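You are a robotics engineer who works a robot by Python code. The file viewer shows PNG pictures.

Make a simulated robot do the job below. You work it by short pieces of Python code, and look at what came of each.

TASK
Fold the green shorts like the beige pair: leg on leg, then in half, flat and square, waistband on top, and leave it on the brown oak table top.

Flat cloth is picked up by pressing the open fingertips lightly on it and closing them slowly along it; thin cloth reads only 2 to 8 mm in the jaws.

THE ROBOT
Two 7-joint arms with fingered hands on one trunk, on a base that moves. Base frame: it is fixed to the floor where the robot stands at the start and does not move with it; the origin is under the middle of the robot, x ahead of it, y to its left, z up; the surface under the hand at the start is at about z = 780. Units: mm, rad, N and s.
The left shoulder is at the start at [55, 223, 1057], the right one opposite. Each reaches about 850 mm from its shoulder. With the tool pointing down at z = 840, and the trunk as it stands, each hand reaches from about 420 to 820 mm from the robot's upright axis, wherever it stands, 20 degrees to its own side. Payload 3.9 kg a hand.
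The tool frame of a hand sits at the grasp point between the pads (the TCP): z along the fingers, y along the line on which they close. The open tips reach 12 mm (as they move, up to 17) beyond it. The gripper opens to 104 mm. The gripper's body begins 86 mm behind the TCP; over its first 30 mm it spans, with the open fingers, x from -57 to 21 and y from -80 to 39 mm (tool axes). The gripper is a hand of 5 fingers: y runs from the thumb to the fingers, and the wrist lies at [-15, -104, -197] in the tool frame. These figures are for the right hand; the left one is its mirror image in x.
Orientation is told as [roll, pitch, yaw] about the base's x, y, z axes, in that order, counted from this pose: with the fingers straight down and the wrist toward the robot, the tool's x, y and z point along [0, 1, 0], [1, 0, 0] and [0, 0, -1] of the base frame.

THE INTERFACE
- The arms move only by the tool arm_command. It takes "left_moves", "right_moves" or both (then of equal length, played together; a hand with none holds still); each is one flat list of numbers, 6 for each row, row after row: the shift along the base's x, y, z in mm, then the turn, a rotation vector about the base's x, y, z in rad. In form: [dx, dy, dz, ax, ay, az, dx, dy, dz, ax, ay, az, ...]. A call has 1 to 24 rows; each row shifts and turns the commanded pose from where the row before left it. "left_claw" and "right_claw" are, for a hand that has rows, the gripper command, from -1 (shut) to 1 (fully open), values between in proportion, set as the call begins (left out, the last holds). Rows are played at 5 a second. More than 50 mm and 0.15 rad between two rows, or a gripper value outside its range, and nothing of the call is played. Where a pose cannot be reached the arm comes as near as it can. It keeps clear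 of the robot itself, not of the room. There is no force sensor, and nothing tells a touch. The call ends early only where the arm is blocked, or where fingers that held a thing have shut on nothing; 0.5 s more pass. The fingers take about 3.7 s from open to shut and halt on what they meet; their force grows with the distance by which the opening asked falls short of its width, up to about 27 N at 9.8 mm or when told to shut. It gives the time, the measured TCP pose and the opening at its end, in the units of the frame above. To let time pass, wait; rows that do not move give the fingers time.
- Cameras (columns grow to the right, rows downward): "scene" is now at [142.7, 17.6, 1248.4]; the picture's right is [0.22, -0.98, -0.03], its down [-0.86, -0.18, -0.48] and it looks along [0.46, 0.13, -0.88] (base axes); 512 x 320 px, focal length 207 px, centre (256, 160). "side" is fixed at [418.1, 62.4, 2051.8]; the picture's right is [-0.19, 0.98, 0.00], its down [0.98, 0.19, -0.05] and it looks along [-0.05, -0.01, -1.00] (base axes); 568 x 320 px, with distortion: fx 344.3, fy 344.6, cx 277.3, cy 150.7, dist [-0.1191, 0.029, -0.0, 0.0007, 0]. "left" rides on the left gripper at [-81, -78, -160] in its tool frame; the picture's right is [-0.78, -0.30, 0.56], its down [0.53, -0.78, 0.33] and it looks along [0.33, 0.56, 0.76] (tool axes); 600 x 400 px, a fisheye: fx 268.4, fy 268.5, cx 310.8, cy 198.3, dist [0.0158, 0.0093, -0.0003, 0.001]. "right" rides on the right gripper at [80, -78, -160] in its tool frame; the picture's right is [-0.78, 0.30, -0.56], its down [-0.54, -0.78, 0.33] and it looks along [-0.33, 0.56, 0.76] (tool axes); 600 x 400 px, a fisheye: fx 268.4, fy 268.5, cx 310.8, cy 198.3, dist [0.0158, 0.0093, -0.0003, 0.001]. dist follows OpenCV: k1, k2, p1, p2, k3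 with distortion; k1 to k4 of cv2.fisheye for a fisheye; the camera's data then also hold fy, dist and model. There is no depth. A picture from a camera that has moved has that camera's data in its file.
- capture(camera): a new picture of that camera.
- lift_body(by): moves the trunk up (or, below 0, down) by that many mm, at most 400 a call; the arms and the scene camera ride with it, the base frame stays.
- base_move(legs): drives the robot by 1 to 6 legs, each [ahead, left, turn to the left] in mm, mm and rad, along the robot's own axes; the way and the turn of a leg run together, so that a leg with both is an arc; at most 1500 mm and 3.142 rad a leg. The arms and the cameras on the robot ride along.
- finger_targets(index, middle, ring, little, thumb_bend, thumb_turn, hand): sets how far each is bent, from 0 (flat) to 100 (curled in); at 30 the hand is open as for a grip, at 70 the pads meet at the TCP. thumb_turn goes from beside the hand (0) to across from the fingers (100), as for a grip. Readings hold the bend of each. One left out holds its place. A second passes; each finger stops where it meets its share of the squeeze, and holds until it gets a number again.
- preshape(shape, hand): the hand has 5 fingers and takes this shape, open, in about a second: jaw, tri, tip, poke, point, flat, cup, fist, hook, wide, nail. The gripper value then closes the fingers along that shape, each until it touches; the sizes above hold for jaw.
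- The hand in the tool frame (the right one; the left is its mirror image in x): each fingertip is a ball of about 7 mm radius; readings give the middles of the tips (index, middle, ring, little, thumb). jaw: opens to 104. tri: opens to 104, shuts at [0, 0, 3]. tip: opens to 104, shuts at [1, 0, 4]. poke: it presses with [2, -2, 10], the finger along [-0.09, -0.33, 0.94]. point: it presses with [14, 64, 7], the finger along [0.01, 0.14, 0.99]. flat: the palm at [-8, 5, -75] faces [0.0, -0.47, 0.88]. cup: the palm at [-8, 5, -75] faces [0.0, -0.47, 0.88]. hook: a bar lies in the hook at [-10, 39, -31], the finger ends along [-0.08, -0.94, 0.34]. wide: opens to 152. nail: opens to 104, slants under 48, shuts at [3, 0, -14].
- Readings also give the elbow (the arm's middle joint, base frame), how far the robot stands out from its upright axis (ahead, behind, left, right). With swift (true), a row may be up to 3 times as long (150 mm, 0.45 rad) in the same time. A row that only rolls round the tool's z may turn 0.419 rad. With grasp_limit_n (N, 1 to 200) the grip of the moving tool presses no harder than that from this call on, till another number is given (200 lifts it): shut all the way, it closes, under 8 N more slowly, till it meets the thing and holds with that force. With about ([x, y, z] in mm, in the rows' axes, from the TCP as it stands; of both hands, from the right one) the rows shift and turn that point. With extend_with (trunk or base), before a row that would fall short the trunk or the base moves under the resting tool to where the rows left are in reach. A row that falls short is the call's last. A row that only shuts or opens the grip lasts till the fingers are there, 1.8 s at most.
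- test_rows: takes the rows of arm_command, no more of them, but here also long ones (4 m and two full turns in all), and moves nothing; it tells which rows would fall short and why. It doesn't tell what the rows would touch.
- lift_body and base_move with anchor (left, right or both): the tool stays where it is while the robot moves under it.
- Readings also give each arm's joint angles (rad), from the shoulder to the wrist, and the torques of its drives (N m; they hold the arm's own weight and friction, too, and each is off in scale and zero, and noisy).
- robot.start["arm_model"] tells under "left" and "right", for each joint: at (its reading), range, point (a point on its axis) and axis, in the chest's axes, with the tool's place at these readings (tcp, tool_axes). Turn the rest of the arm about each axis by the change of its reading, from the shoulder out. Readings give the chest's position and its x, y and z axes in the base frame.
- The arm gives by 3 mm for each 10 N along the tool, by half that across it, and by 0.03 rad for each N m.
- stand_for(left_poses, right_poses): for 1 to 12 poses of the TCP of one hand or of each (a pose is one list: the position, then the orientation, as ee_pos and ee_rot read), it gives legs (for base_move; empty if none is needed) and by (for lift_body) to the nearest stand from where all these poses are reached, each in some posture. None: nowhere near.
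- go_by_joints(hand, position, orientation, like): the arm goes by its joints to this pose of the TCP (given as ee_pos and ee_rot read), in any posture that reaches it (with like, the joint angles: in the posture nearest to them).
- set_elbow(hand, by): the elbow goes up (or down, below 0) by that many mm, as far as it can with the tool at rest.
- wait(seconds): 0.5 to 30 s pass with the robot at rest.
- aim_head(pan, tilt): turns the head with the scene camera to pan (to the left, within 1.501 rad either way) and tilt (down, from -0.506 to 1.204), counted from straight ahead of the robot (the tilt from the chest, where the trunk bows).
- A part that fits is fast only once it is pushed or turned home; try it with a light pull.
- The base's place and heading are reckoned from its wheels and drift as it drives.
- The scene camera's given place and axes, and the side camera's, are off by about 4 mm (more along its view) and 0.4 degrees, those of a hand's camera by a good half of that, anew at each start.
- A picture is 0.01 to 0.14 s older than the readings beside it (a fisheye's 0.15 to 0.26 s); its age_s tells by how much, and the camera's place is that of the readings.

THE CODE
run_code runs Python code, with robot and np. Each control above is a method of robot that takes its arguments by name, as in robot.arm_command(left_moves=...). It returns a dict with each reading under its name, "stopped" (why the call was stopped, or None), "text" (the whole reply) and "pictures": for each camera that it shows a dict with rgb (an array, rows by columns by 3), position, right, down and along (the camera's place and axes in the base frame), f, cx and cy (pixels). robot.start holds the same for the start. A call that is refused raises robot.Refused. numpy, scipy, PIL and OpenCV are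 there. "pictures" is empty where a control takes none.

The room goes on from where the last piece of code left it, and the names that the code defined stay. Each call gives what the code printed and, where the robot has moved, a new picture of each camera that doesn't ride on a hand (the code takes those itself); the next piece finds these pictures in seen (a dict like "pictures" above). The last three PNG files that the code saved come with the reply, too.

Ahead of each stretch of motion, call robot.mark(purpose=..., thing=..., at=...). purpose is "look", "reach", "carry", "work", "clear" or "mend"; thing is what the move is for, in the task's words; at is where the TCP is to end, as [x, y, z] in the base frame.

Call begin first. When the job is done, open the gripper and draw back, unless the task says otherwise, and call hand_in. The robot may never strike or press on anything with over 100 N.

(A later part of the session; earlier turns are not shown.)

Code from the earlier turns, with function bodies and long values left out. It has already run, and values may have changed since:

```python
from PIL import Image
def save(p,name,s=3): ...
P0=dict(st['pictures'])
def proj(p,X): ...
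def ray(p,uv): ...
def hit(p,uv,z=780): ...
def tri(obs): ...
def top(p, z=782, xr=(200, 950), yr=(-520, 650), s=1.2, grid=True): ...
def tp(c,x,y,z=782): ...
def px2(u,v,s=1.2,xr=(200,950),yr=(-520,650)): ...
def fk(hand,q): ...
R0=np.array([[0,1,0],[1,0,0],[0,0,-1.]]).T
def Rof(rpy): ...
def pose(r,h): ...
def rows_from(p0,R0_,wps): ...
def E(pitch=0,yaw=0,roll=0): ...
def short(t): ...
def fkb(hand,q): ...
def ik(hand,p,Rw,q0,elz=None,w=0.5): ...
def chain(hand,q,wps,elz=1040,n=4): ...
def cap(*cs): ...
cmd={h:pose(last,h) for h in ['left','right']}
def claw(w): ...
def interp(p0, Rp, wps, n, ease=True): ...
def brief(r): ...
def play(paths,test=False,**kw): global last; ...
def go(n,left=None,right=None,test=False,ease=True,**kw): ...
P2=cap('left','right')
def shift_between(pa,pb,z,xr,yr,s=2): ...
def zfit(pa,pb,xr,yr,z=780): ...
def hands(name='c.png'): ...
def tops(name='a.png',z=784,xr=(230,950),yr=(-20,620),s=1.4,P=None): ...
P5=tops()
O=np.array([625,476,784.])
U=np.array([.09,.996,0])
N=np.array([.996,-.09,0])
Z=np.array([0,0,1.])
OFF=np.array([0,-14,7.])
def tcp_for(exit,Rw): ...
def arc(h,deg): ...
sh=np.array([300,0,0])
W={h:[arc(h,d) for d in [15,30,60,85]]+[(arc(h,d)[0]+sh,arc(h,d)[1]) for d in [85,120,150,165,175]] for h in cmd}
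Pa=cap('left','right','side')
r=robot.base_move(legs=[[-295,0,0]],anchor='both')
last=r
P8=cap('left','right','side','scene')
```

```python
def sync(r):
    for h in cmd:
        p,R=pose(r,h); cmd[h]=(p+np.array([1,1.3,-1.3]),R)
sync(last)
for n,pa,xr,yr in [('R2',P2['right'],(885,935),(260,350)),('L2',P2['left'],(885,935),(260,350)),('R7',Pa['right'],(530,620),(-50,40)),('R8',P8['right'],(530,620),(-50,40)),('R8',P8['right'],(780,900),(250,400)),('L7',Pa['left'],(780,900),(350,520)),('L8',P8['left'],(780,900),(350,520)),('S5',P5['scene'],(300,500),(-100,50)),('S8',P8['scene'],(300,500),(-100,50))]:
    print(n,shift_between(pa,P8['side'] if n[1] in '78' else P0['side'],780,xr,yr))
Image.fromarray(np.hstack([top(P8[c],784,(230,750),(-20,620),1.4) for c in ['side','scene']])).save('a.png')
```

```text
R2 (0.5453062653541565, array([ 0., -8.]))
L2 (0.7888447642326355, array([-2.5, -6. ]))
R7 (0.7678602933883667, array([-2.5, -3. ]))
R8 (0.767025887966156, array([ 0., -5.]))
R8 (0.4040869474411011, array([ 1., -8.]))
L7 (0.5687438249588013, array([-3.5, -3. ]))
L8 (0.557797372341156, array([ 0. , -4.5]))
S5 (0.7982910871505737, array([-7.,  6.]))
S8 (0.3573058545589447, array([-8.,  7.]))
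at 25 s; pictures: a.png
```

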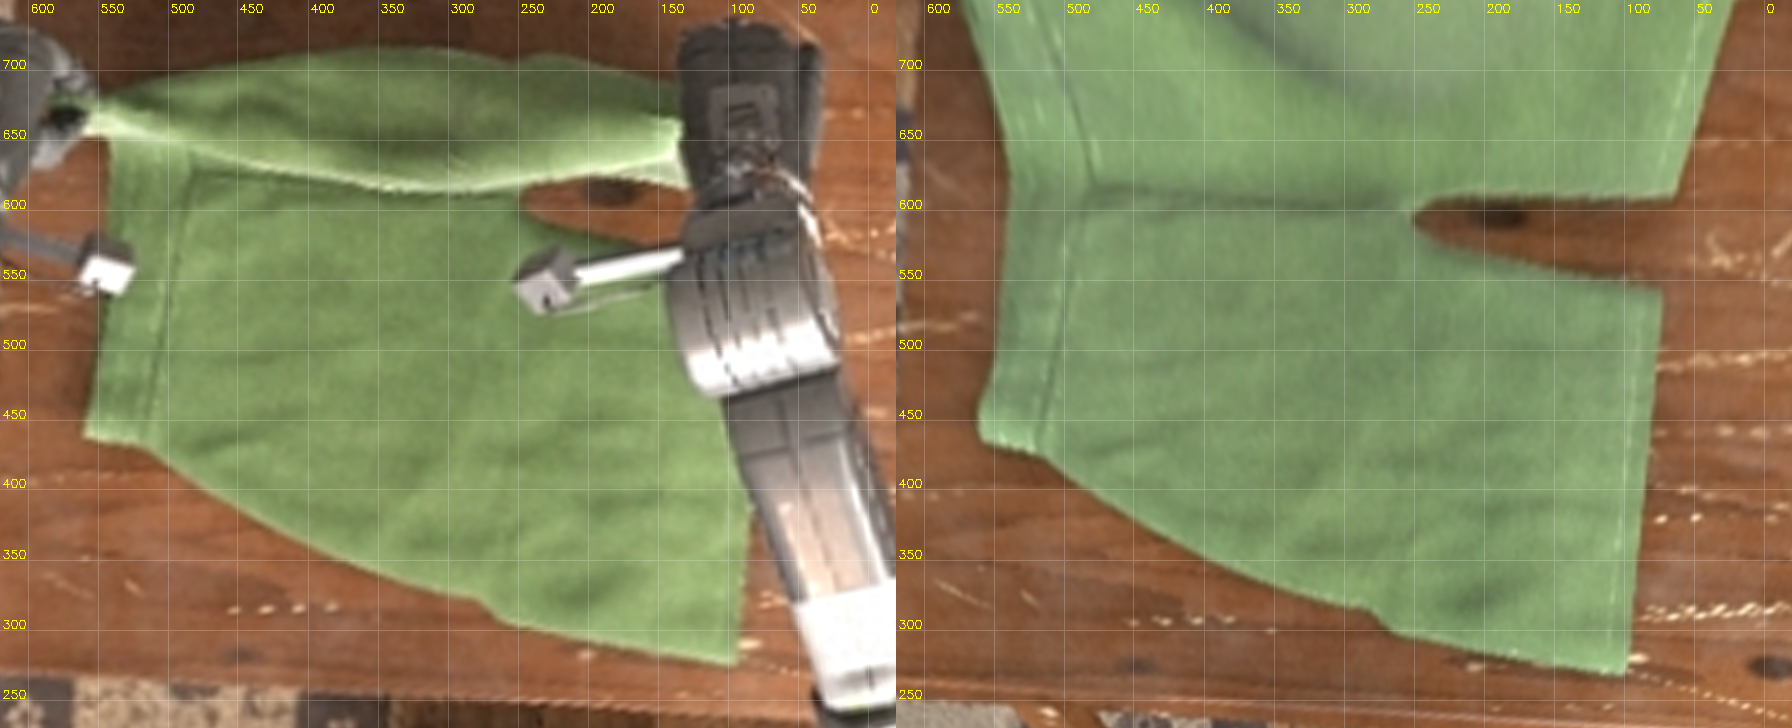

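```python
O=np.array([627,478,784.])
W={h:[arc(h,d) for d in [89,94,100,107,114,121,128,135,142,148,153,157,160]] for h in cmd}
print(play(W,test=True))
robot.mark(purpose="work",thing="green shorts",at=[float(v) for v in arc('right',175)[0].round()])
r=play(W); brief(r)
def look(xr=(230,750),yr=(-20,620),z=786):
    P=cap('left','right','side','scene')
    Image.fromarray(np.hstack([P['left']['rgb'],P['right']['rgb']])).resize((1920,640),Image.LANCZOS).save('c.png')
    Image.fromarray(np.hstack([top(P[c],z,xr,yr,1.4) for c in ['side','scene']])).save('a.png')
    save(P['scene']['rgb'][0:230,100:440],'s.png',4)
    return P
P9=look()
```

```text
every row is in reach
t 28.5 stopped None base [-165.5, 259.8, -0.011]
left [505.0, 520.7, 847.8] [0.0, -0.4, -0.105] w 0.0 cmd [507.8 522.6 846.3] 
   q [1.094, 0.852, -0.878, 1.681, 0.574, -0.908, 0.702] tq [16.38, 4.41, 7.26, 2.74, -0.52, 0.81, -0.1] 
   tips [[-7.4, 1.3, 4.2], [12.2, -0.7, 3.3], [27.4, 0.3, 1.0], [41.5, 1.6, -11.7], [-1.9, -15.3, 2.1]] [70.0, 72.0, 72.0, 72.0, 62.0, 100.0]
right [364.7, 117.5, 884.5] [0.0, -0.321, 0.164] w 0.0 cmd [367.4 118.7 883.3] 
   q [1.344, 0.867, -1.19, 2.208, -2.583, 1.325, -2.018] tq [12.8, 0.81, 6.32, 0.68, -1.09, -0.27, 0.07] 
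   tips [[6.4, -0.8, 3.2], [-11.6, -3.0, 3.4], [-27.8, -0.8, 1.4], [-43.3, 2.4, -12.0], [2.3, -15.8, 2.1]] [71.0, 72.0, 72.0, 72.0, 61.0, 100.0]
at 29 s; pictures: scene, side, c.png, a.png, s.png
```

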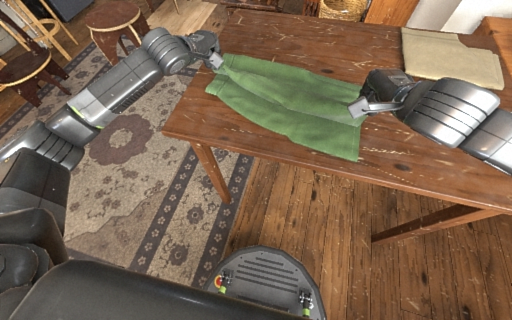

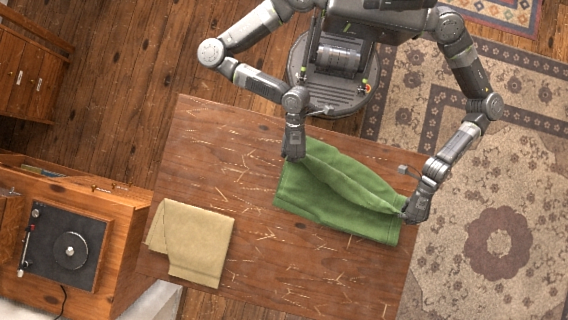

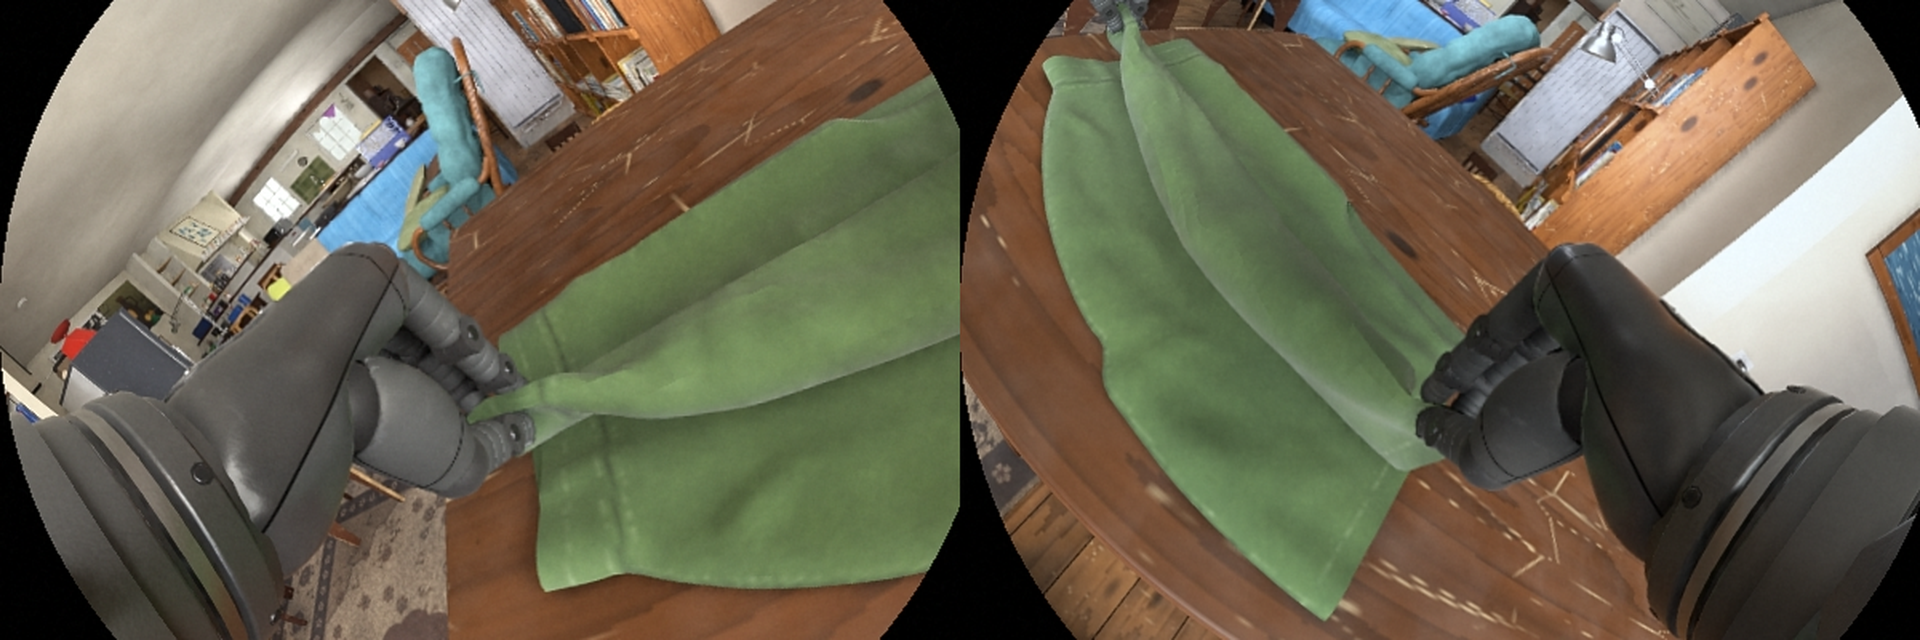

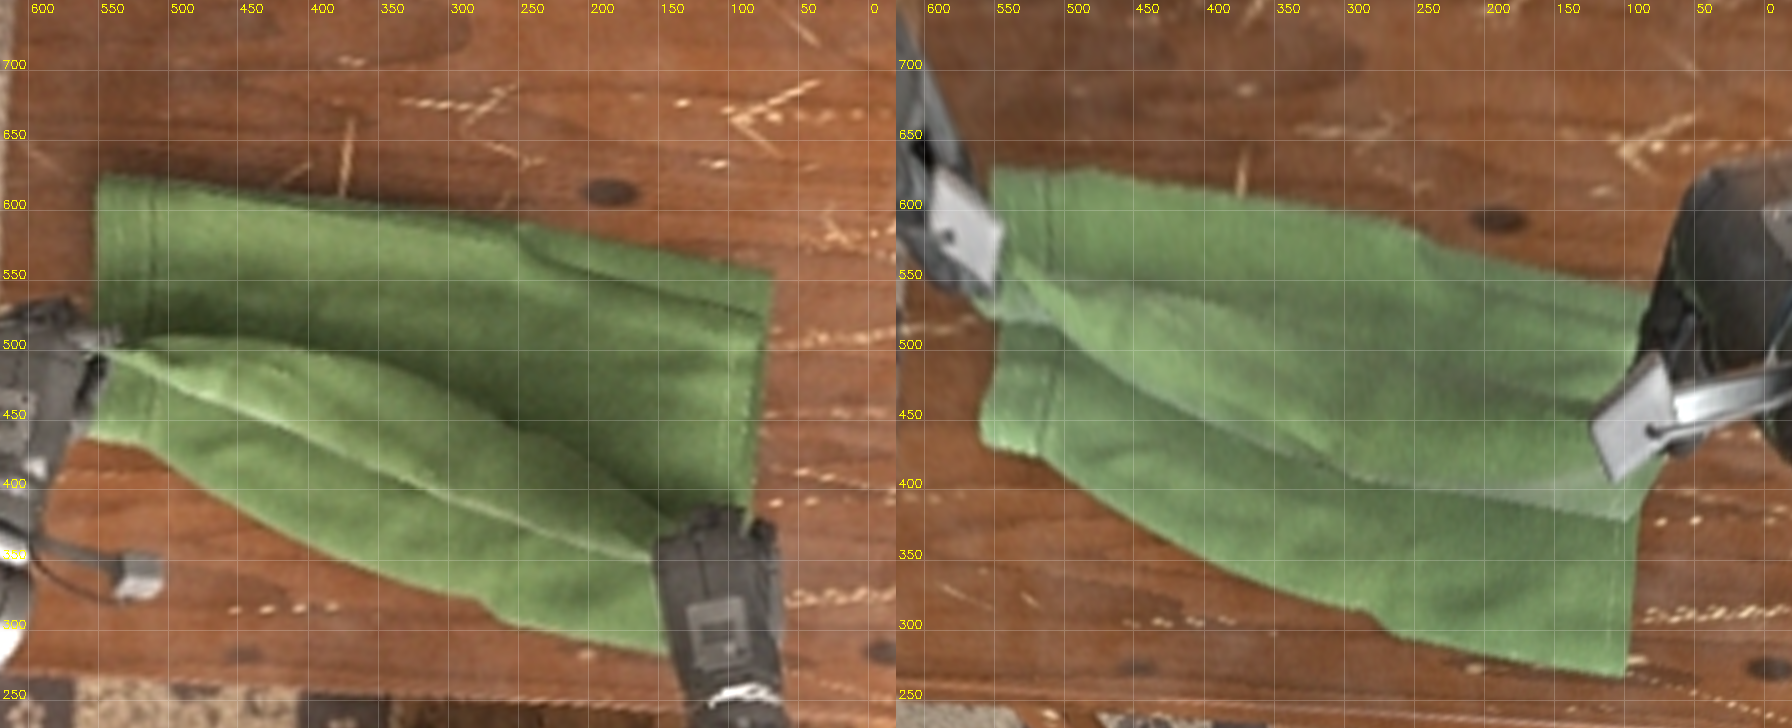

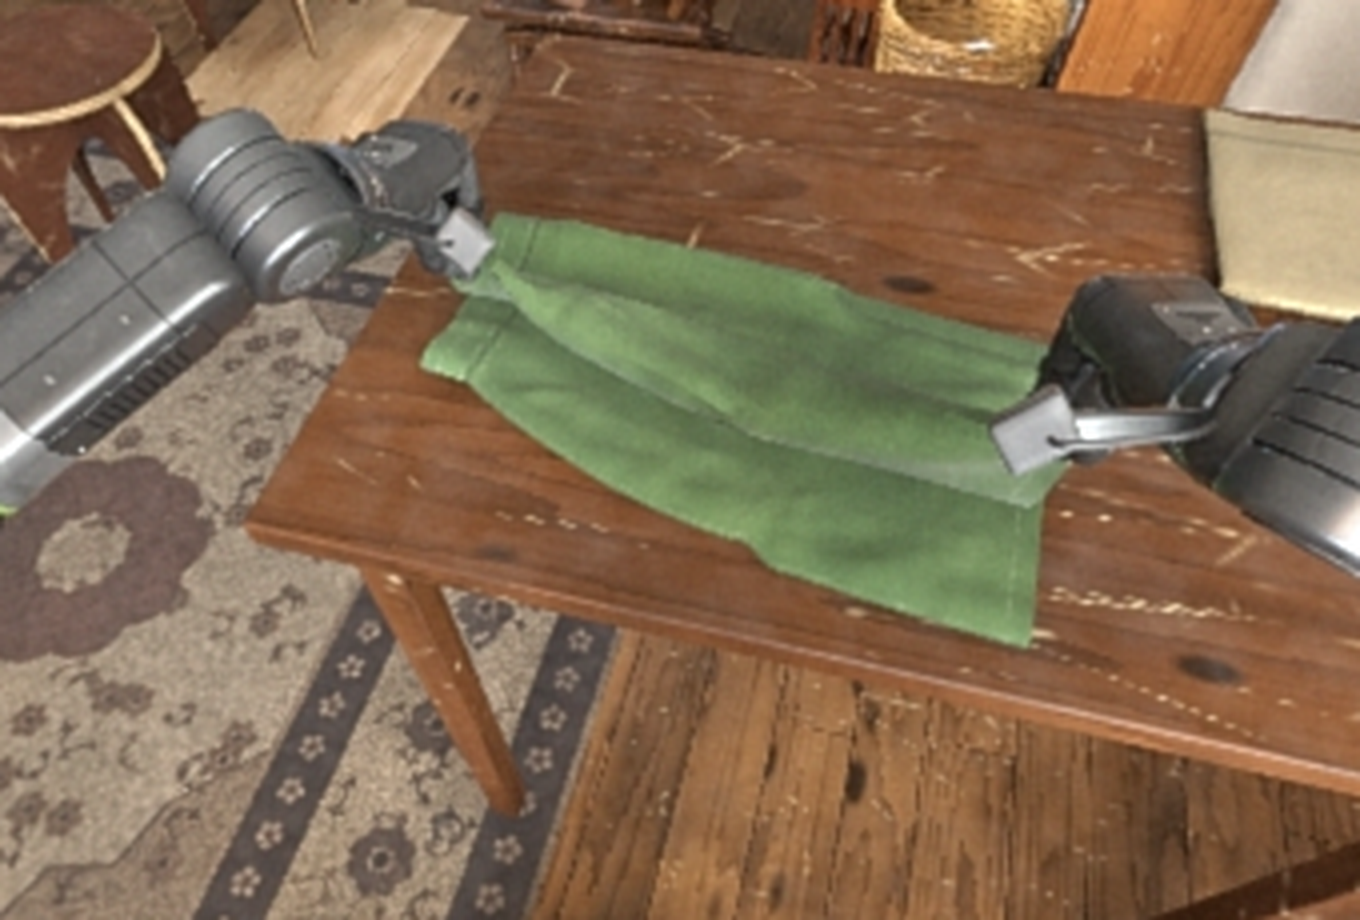

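```python
def ex(h,n,hh,pitch,yaw,s=None):
    s=({'left':35,'right':-384}[h] if s is None else s); Rw=E(pitch,yaw)
    return tcp_for(O+U*s+N*n+Z*hh,Rw),Rw
L=[ex('left',-100,80,-.34,-.1),ex('left',-62,103,-.28,-.09)]
Rr=[ex('right',-150,150,-.27,.12),ex('right',-70,212,-.22,.07),ex('right',-35,236,-.2,.05)]
print(L[-1][0],Rr[-1][0],go(9,L,Rr,test=True))
robot.mark(purpose="mend",thing="green shorts",at=[float(v) for v in Rr[-1][0].round()])
r=go(9,L,Rr); brief(r)
P10=look()
```

```text
[579.87 517.4  897.6 ] [ 569.89   99.3  1029.64] every row is in reach
t 30.9 stopped None base [-165.5, 259.8, -0.011]
left [577.3, 515.5, 898.6] [-0.002, -0.283, -0.089] w 0.0 cmd [579.9 517.4 897.6] 
   q [1.372, 0.628, -0.902, 1.269, 0.778, -1.03, 0.435] tq [18.97, 2.57, 6.64, 3.49, -0.53, 1.02, -0.01] 
   tips [[-7.4, 1.3, 4.2], [12.2, -0.7, 3.3], [27.4, 0.3, 1.0], [41.5, 1.6, -11.7], [-1.9, -15.3, 2.1]] [70.0, 72.0, 72.0, 72.0, 62.0, 100.0]
right [567.6, 98.5, 1030.4] [-0.003, -0.204, 0.051] w 0.0 cmd [ 569.9   99.3 1029.6] 
   q [1.778, 0.417, -1.133, 1.124, -2.213, 1.286, -2.559] tq [19.51, -0.24, 5.73, 1.0, -0.9, -0.82, 0.11] 
   tips [[6.4, -0.8, 3.2], [-11.6, -3.0, 3.4], [-27.8, -0.8, 1.4], [-43.3, 2.4, -12.0], [0.9, -16.6, 2.0]] [71.0, 72.0, 72.0, 72.0, 62.0, 100.0]
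at 32 s; pictures: scene, side, c.png, a.png, s.png
```

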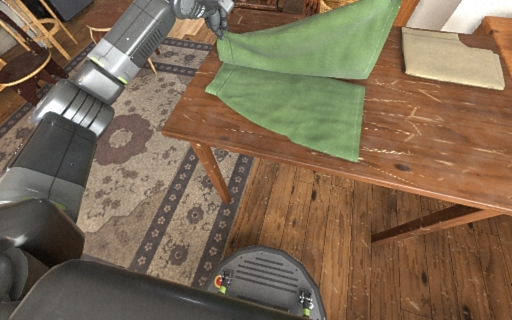

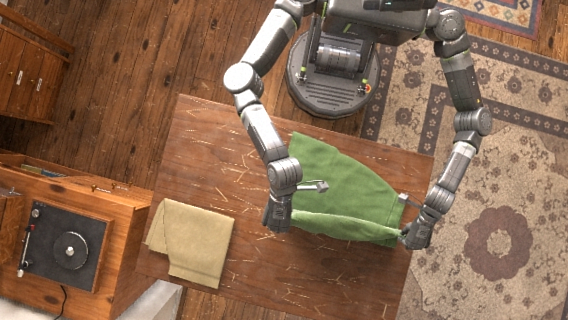

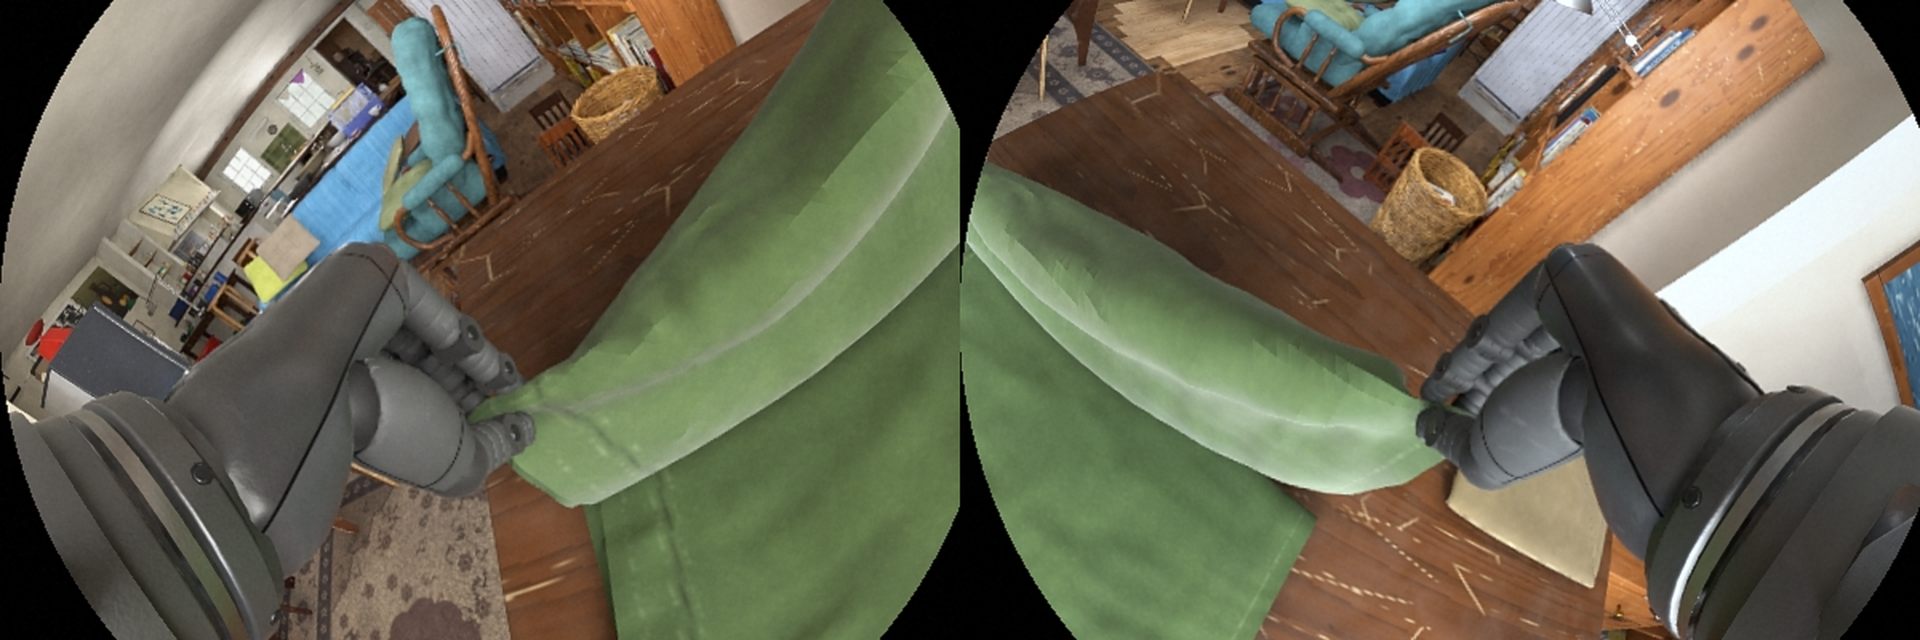

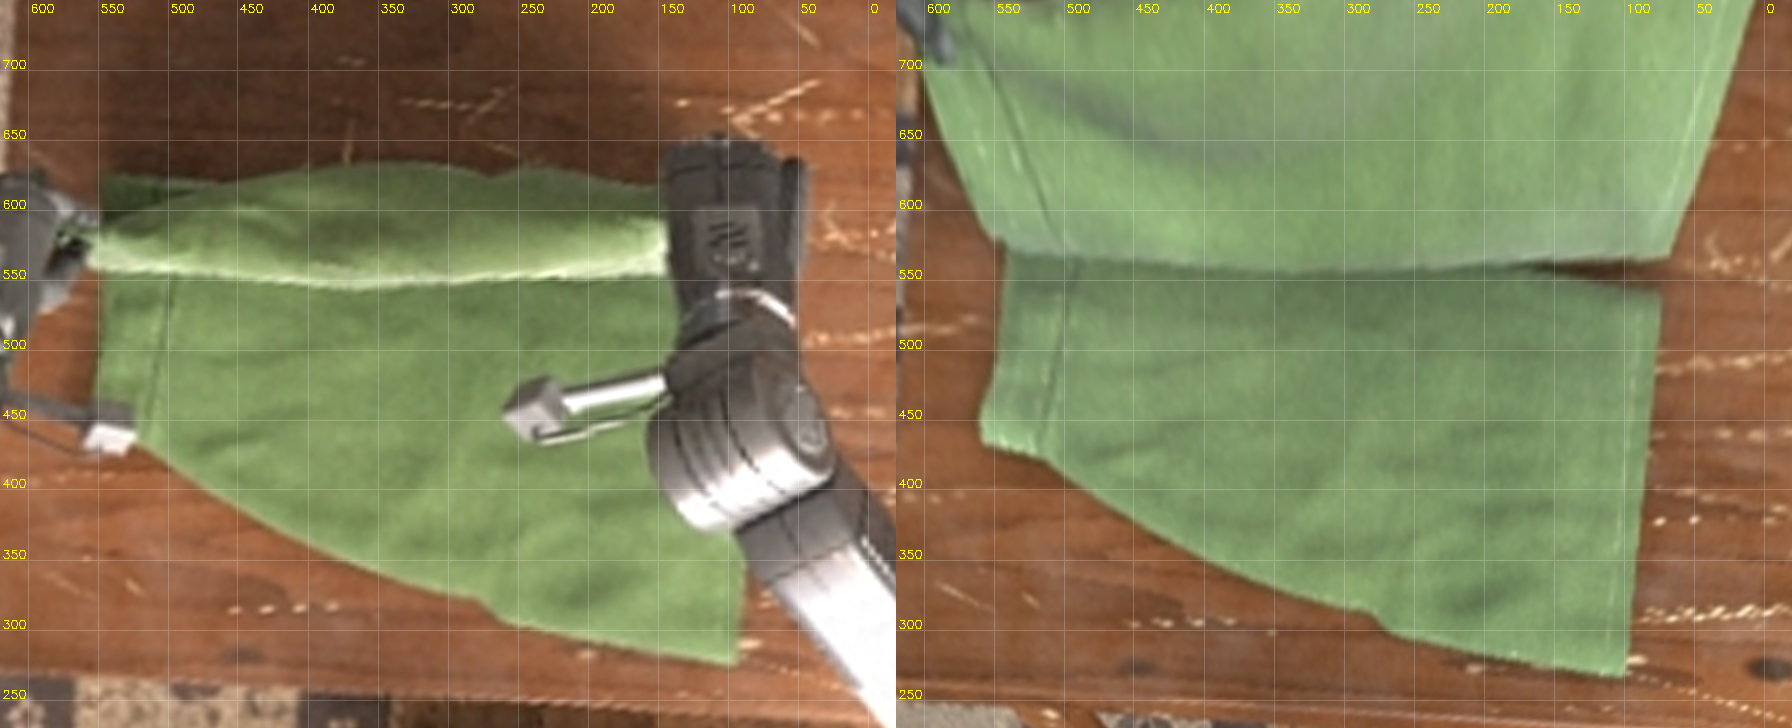

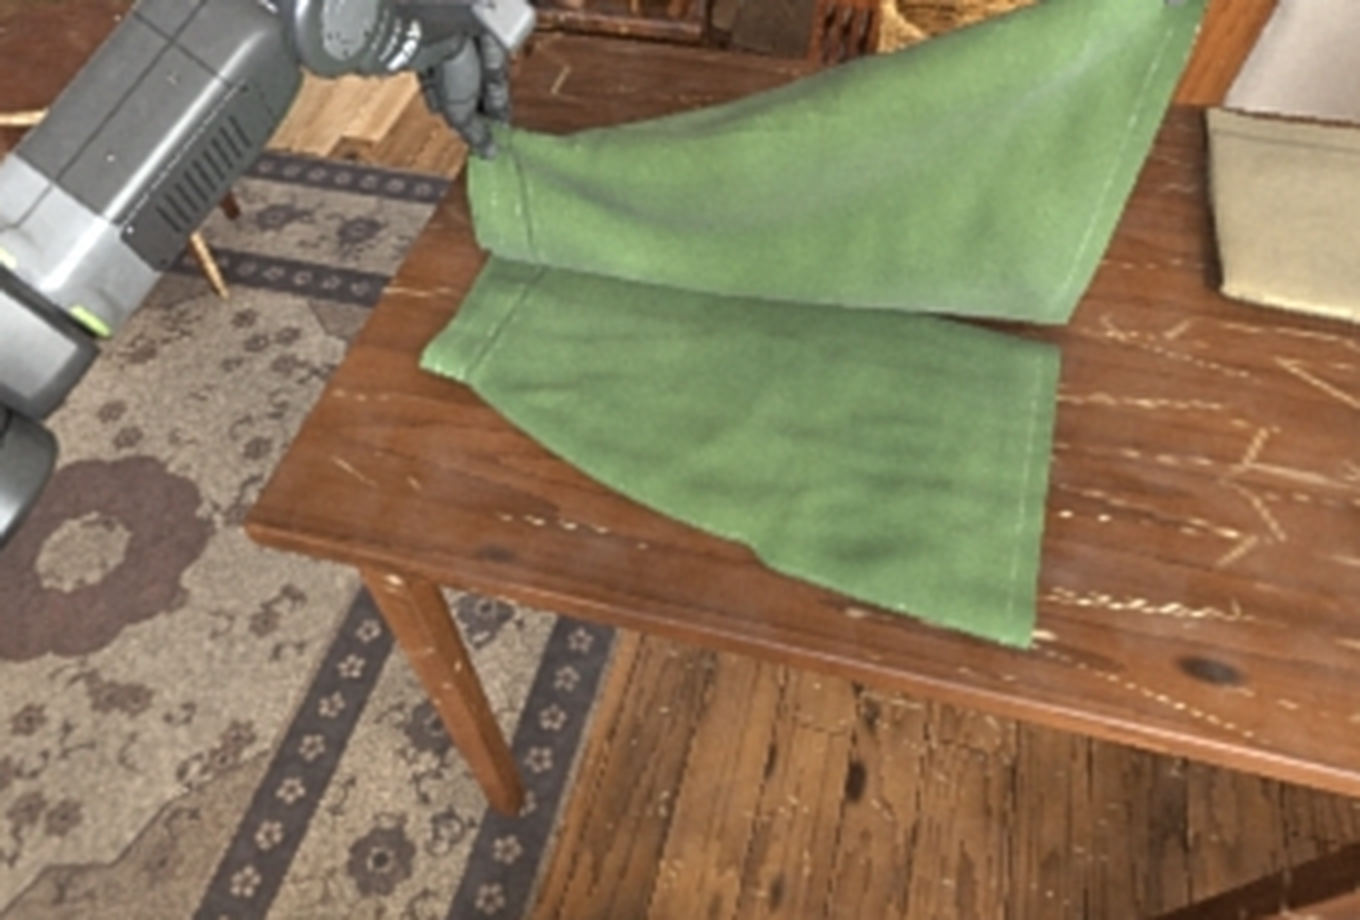

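```python
L=[ex('left',-80,84,-.33,-.1),ex('left',-100,63,-.38,-.1)]
Rr=[ex('right',-56,211,-.22,.06),ex('right',-100,168,-.25,.09),ex('right',-165,108,-.3,.14)]
robot.mark(purpose="work",thing="green shorts",at=[335,120,805])
r=go(9,L,Rr); brief(r)
P11=look()
```

```text
t 34.0 stopped None base [-165.5, 259.8, -0.011]
left [537.9, 519.1, 860.0] [0.0, -0.377, -0.098] w 0.0 cmd [540.9 520.8 858.7] 
   q [1.194, 0.771, -0.902, 1.531, 0.637, -0.918, 0.618] tq [16.99, 3.21, 7.7, 2.82, -0.73, 0.9, 0.0] 
   tips [[-7.4, 1.3, 4.2], [12.2, -0.7, 3.3], [27.4, 0.3, 1.0], [41.5, 1.6, -11.7], [-1.9, -15.3, 2.1]] [70.0, 72.0, 72.0, 72.0, 62.0, 100.0]
right [437.6, 110.2, 903.7] [0.0, -0.298, 0.14] w 0.0 cmd [439.3 112.  902.8] 
   q [1.452, 0.773, -1.197, 1.925, -2.471, 1.241, -2.149] tq [15.43, 0.08, 7.06, 0.15, -0.92, -0.53, 0.02] 
   tips [[6.4, -0.8, 3.2], [-11.6, -3.0, 3.4], [-27.8, -0.8, 1.4], [-43.3, 2.4, -12.0], [1.5, -16.1, 1.4]] [71.0, 72.0, 72.0, 72.0, 61.0, 100.0]
at 34 s; pictures: scene, side, c.png, a.png, s.png
```

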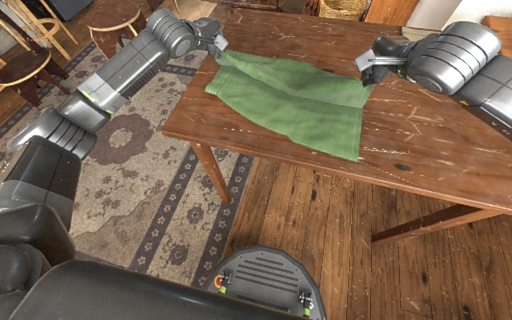

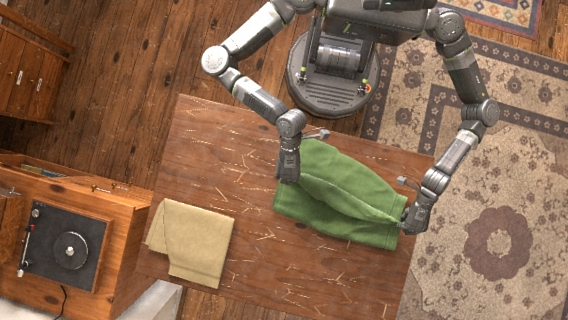

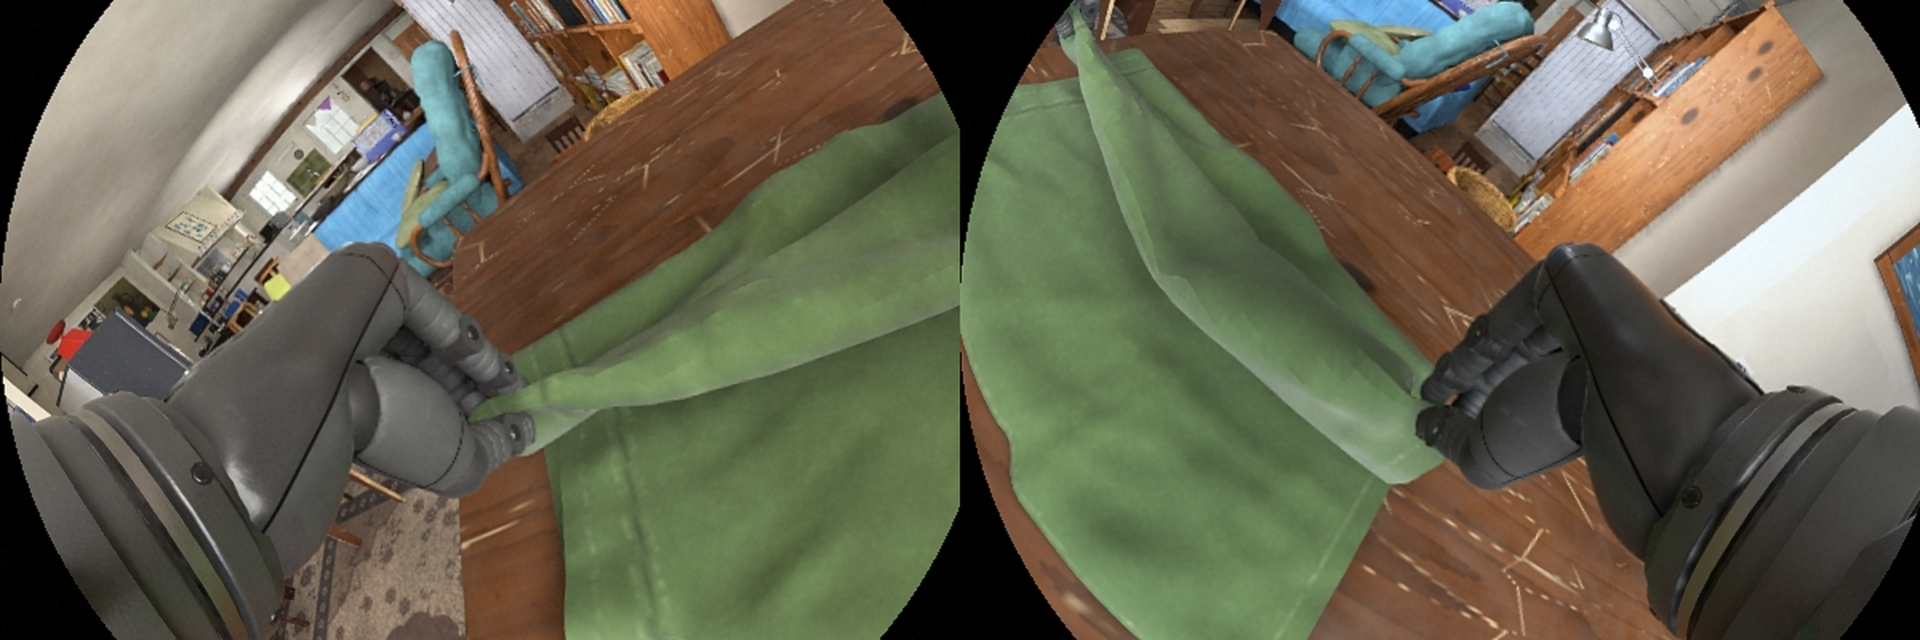

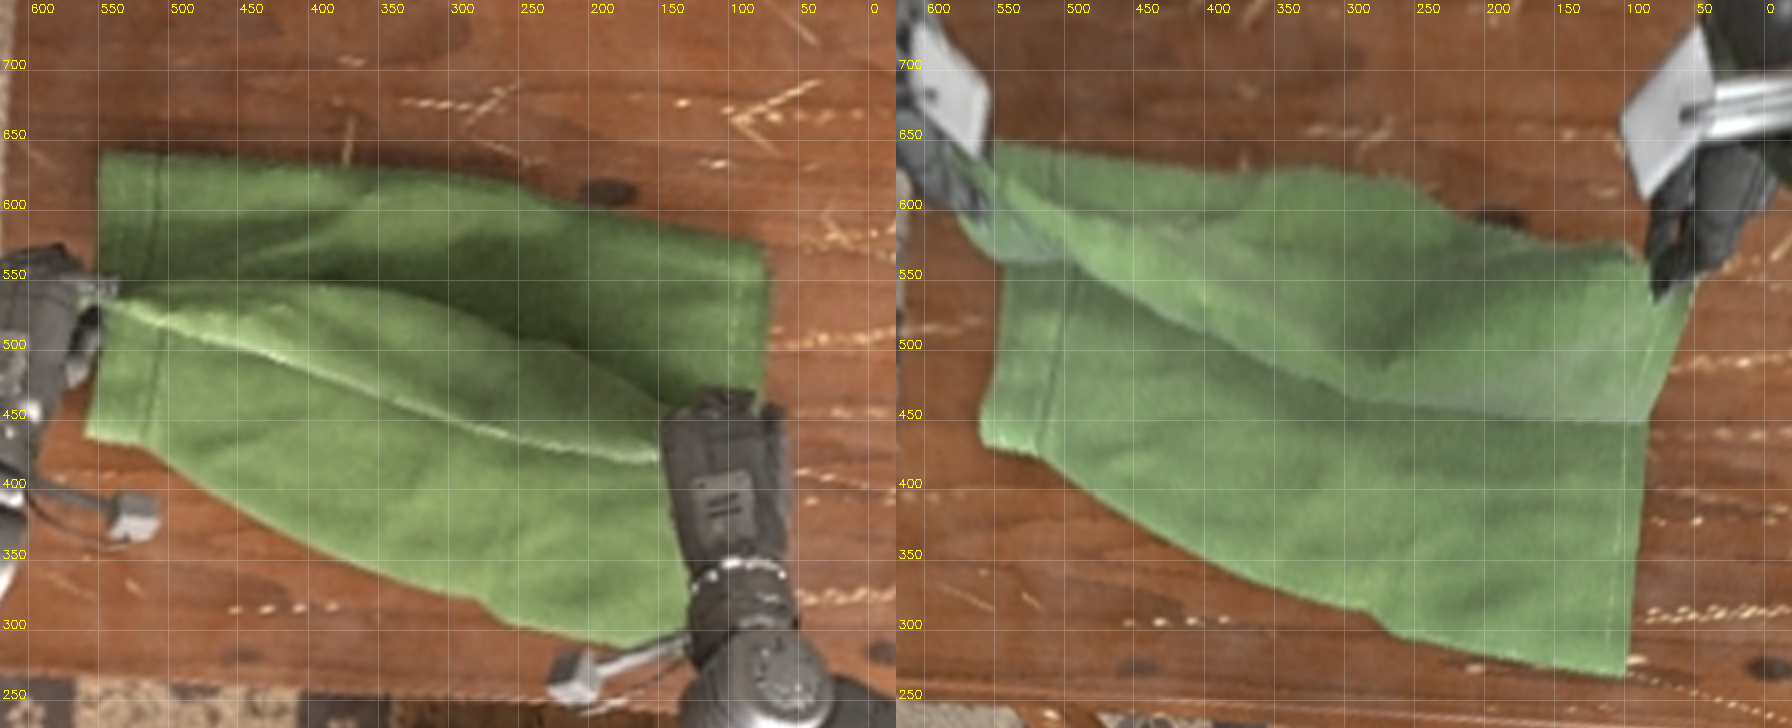

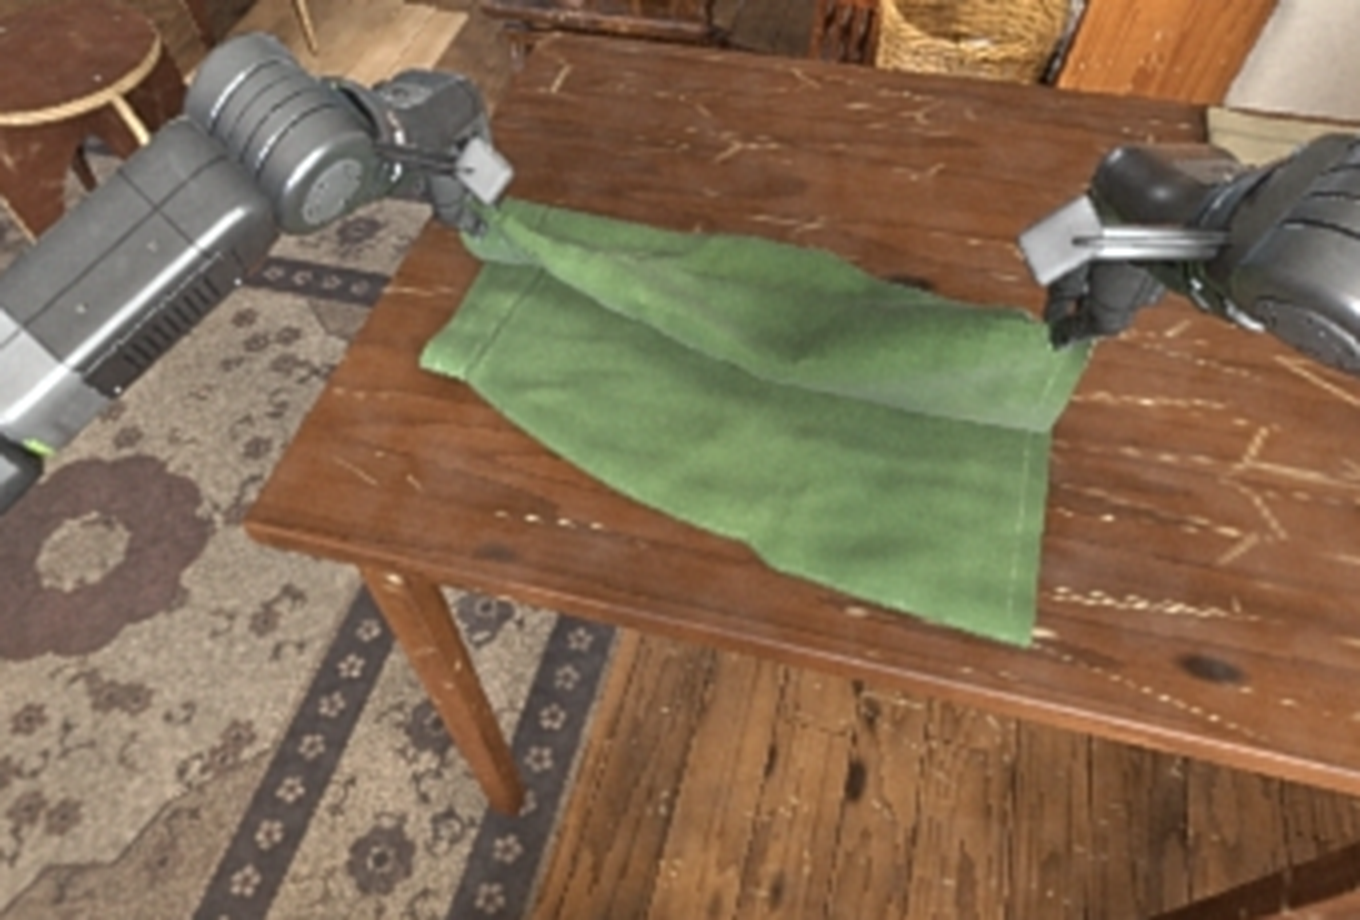

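```python
L=[ex('left',-122,45,-.45,-.1,35),ex('left',-138,26,-.5,-.11,35)]
Rr=[ex('right',-215,68,-.33,.17,-386),ex('right',-252,32,-.36,.2,-388)]
print(L[-1][0],Rr[-1][0],go(7,L,Rr,test=True))
r=go(7,L,Rr); brief(r)
P12=look()
```

```text
[501.58 524.3  822.86] [351.51 116.35 827.48] every row is in reach
t 36.1 stopped None base [-165.5, 259.8, -0.011]
left [499.0, 521.9, 824.0] [-0.004, -0.501, -0.11] w 0.0 cmd [501.6 524.3 822.9] 
   q [0.96, 0.873, -0.841, 1.723, 0.396, -0.771, 0.806] tq [15.35, 5.0, 7.32, 3.06, -0.59, 0.73, -0.08] 
   tips [[-7.0, 1.1, 3.8], [12.2, -0.8, 4.4], [27.4, 0.3, 1.0], [41.5, 1.6, -11.7], [-1.9, -15.3, 2.1]] [70.0, 72.0, 72.0, 72.0, 62.0, 100.0]
right [348.4, 115.7, 828.3] [0.0, -0.365, 0.201] w 0.0 cmd [351.5 116.3 827.5] 
   q [1.204, 0.927, -1.272, 2.251, -2.81, 1.192, -1.941] tq [11.61, 2.5, 6.11, 1.7, -1.07, -0.38, 0.06] 
   tips [[6.4, -0.8, 3.2], [-11.6, -3.0, 3.4], [-27.8, -0.8, 1.4], [-43.3, 2.4, -12.0], [1.6, -14.8, 2.6]] [71.0, 72.0, 72.0, 72.0, 61.0, 100.0]
at 36 s; pictures: scene, side, c.png, a.png, s.png
```

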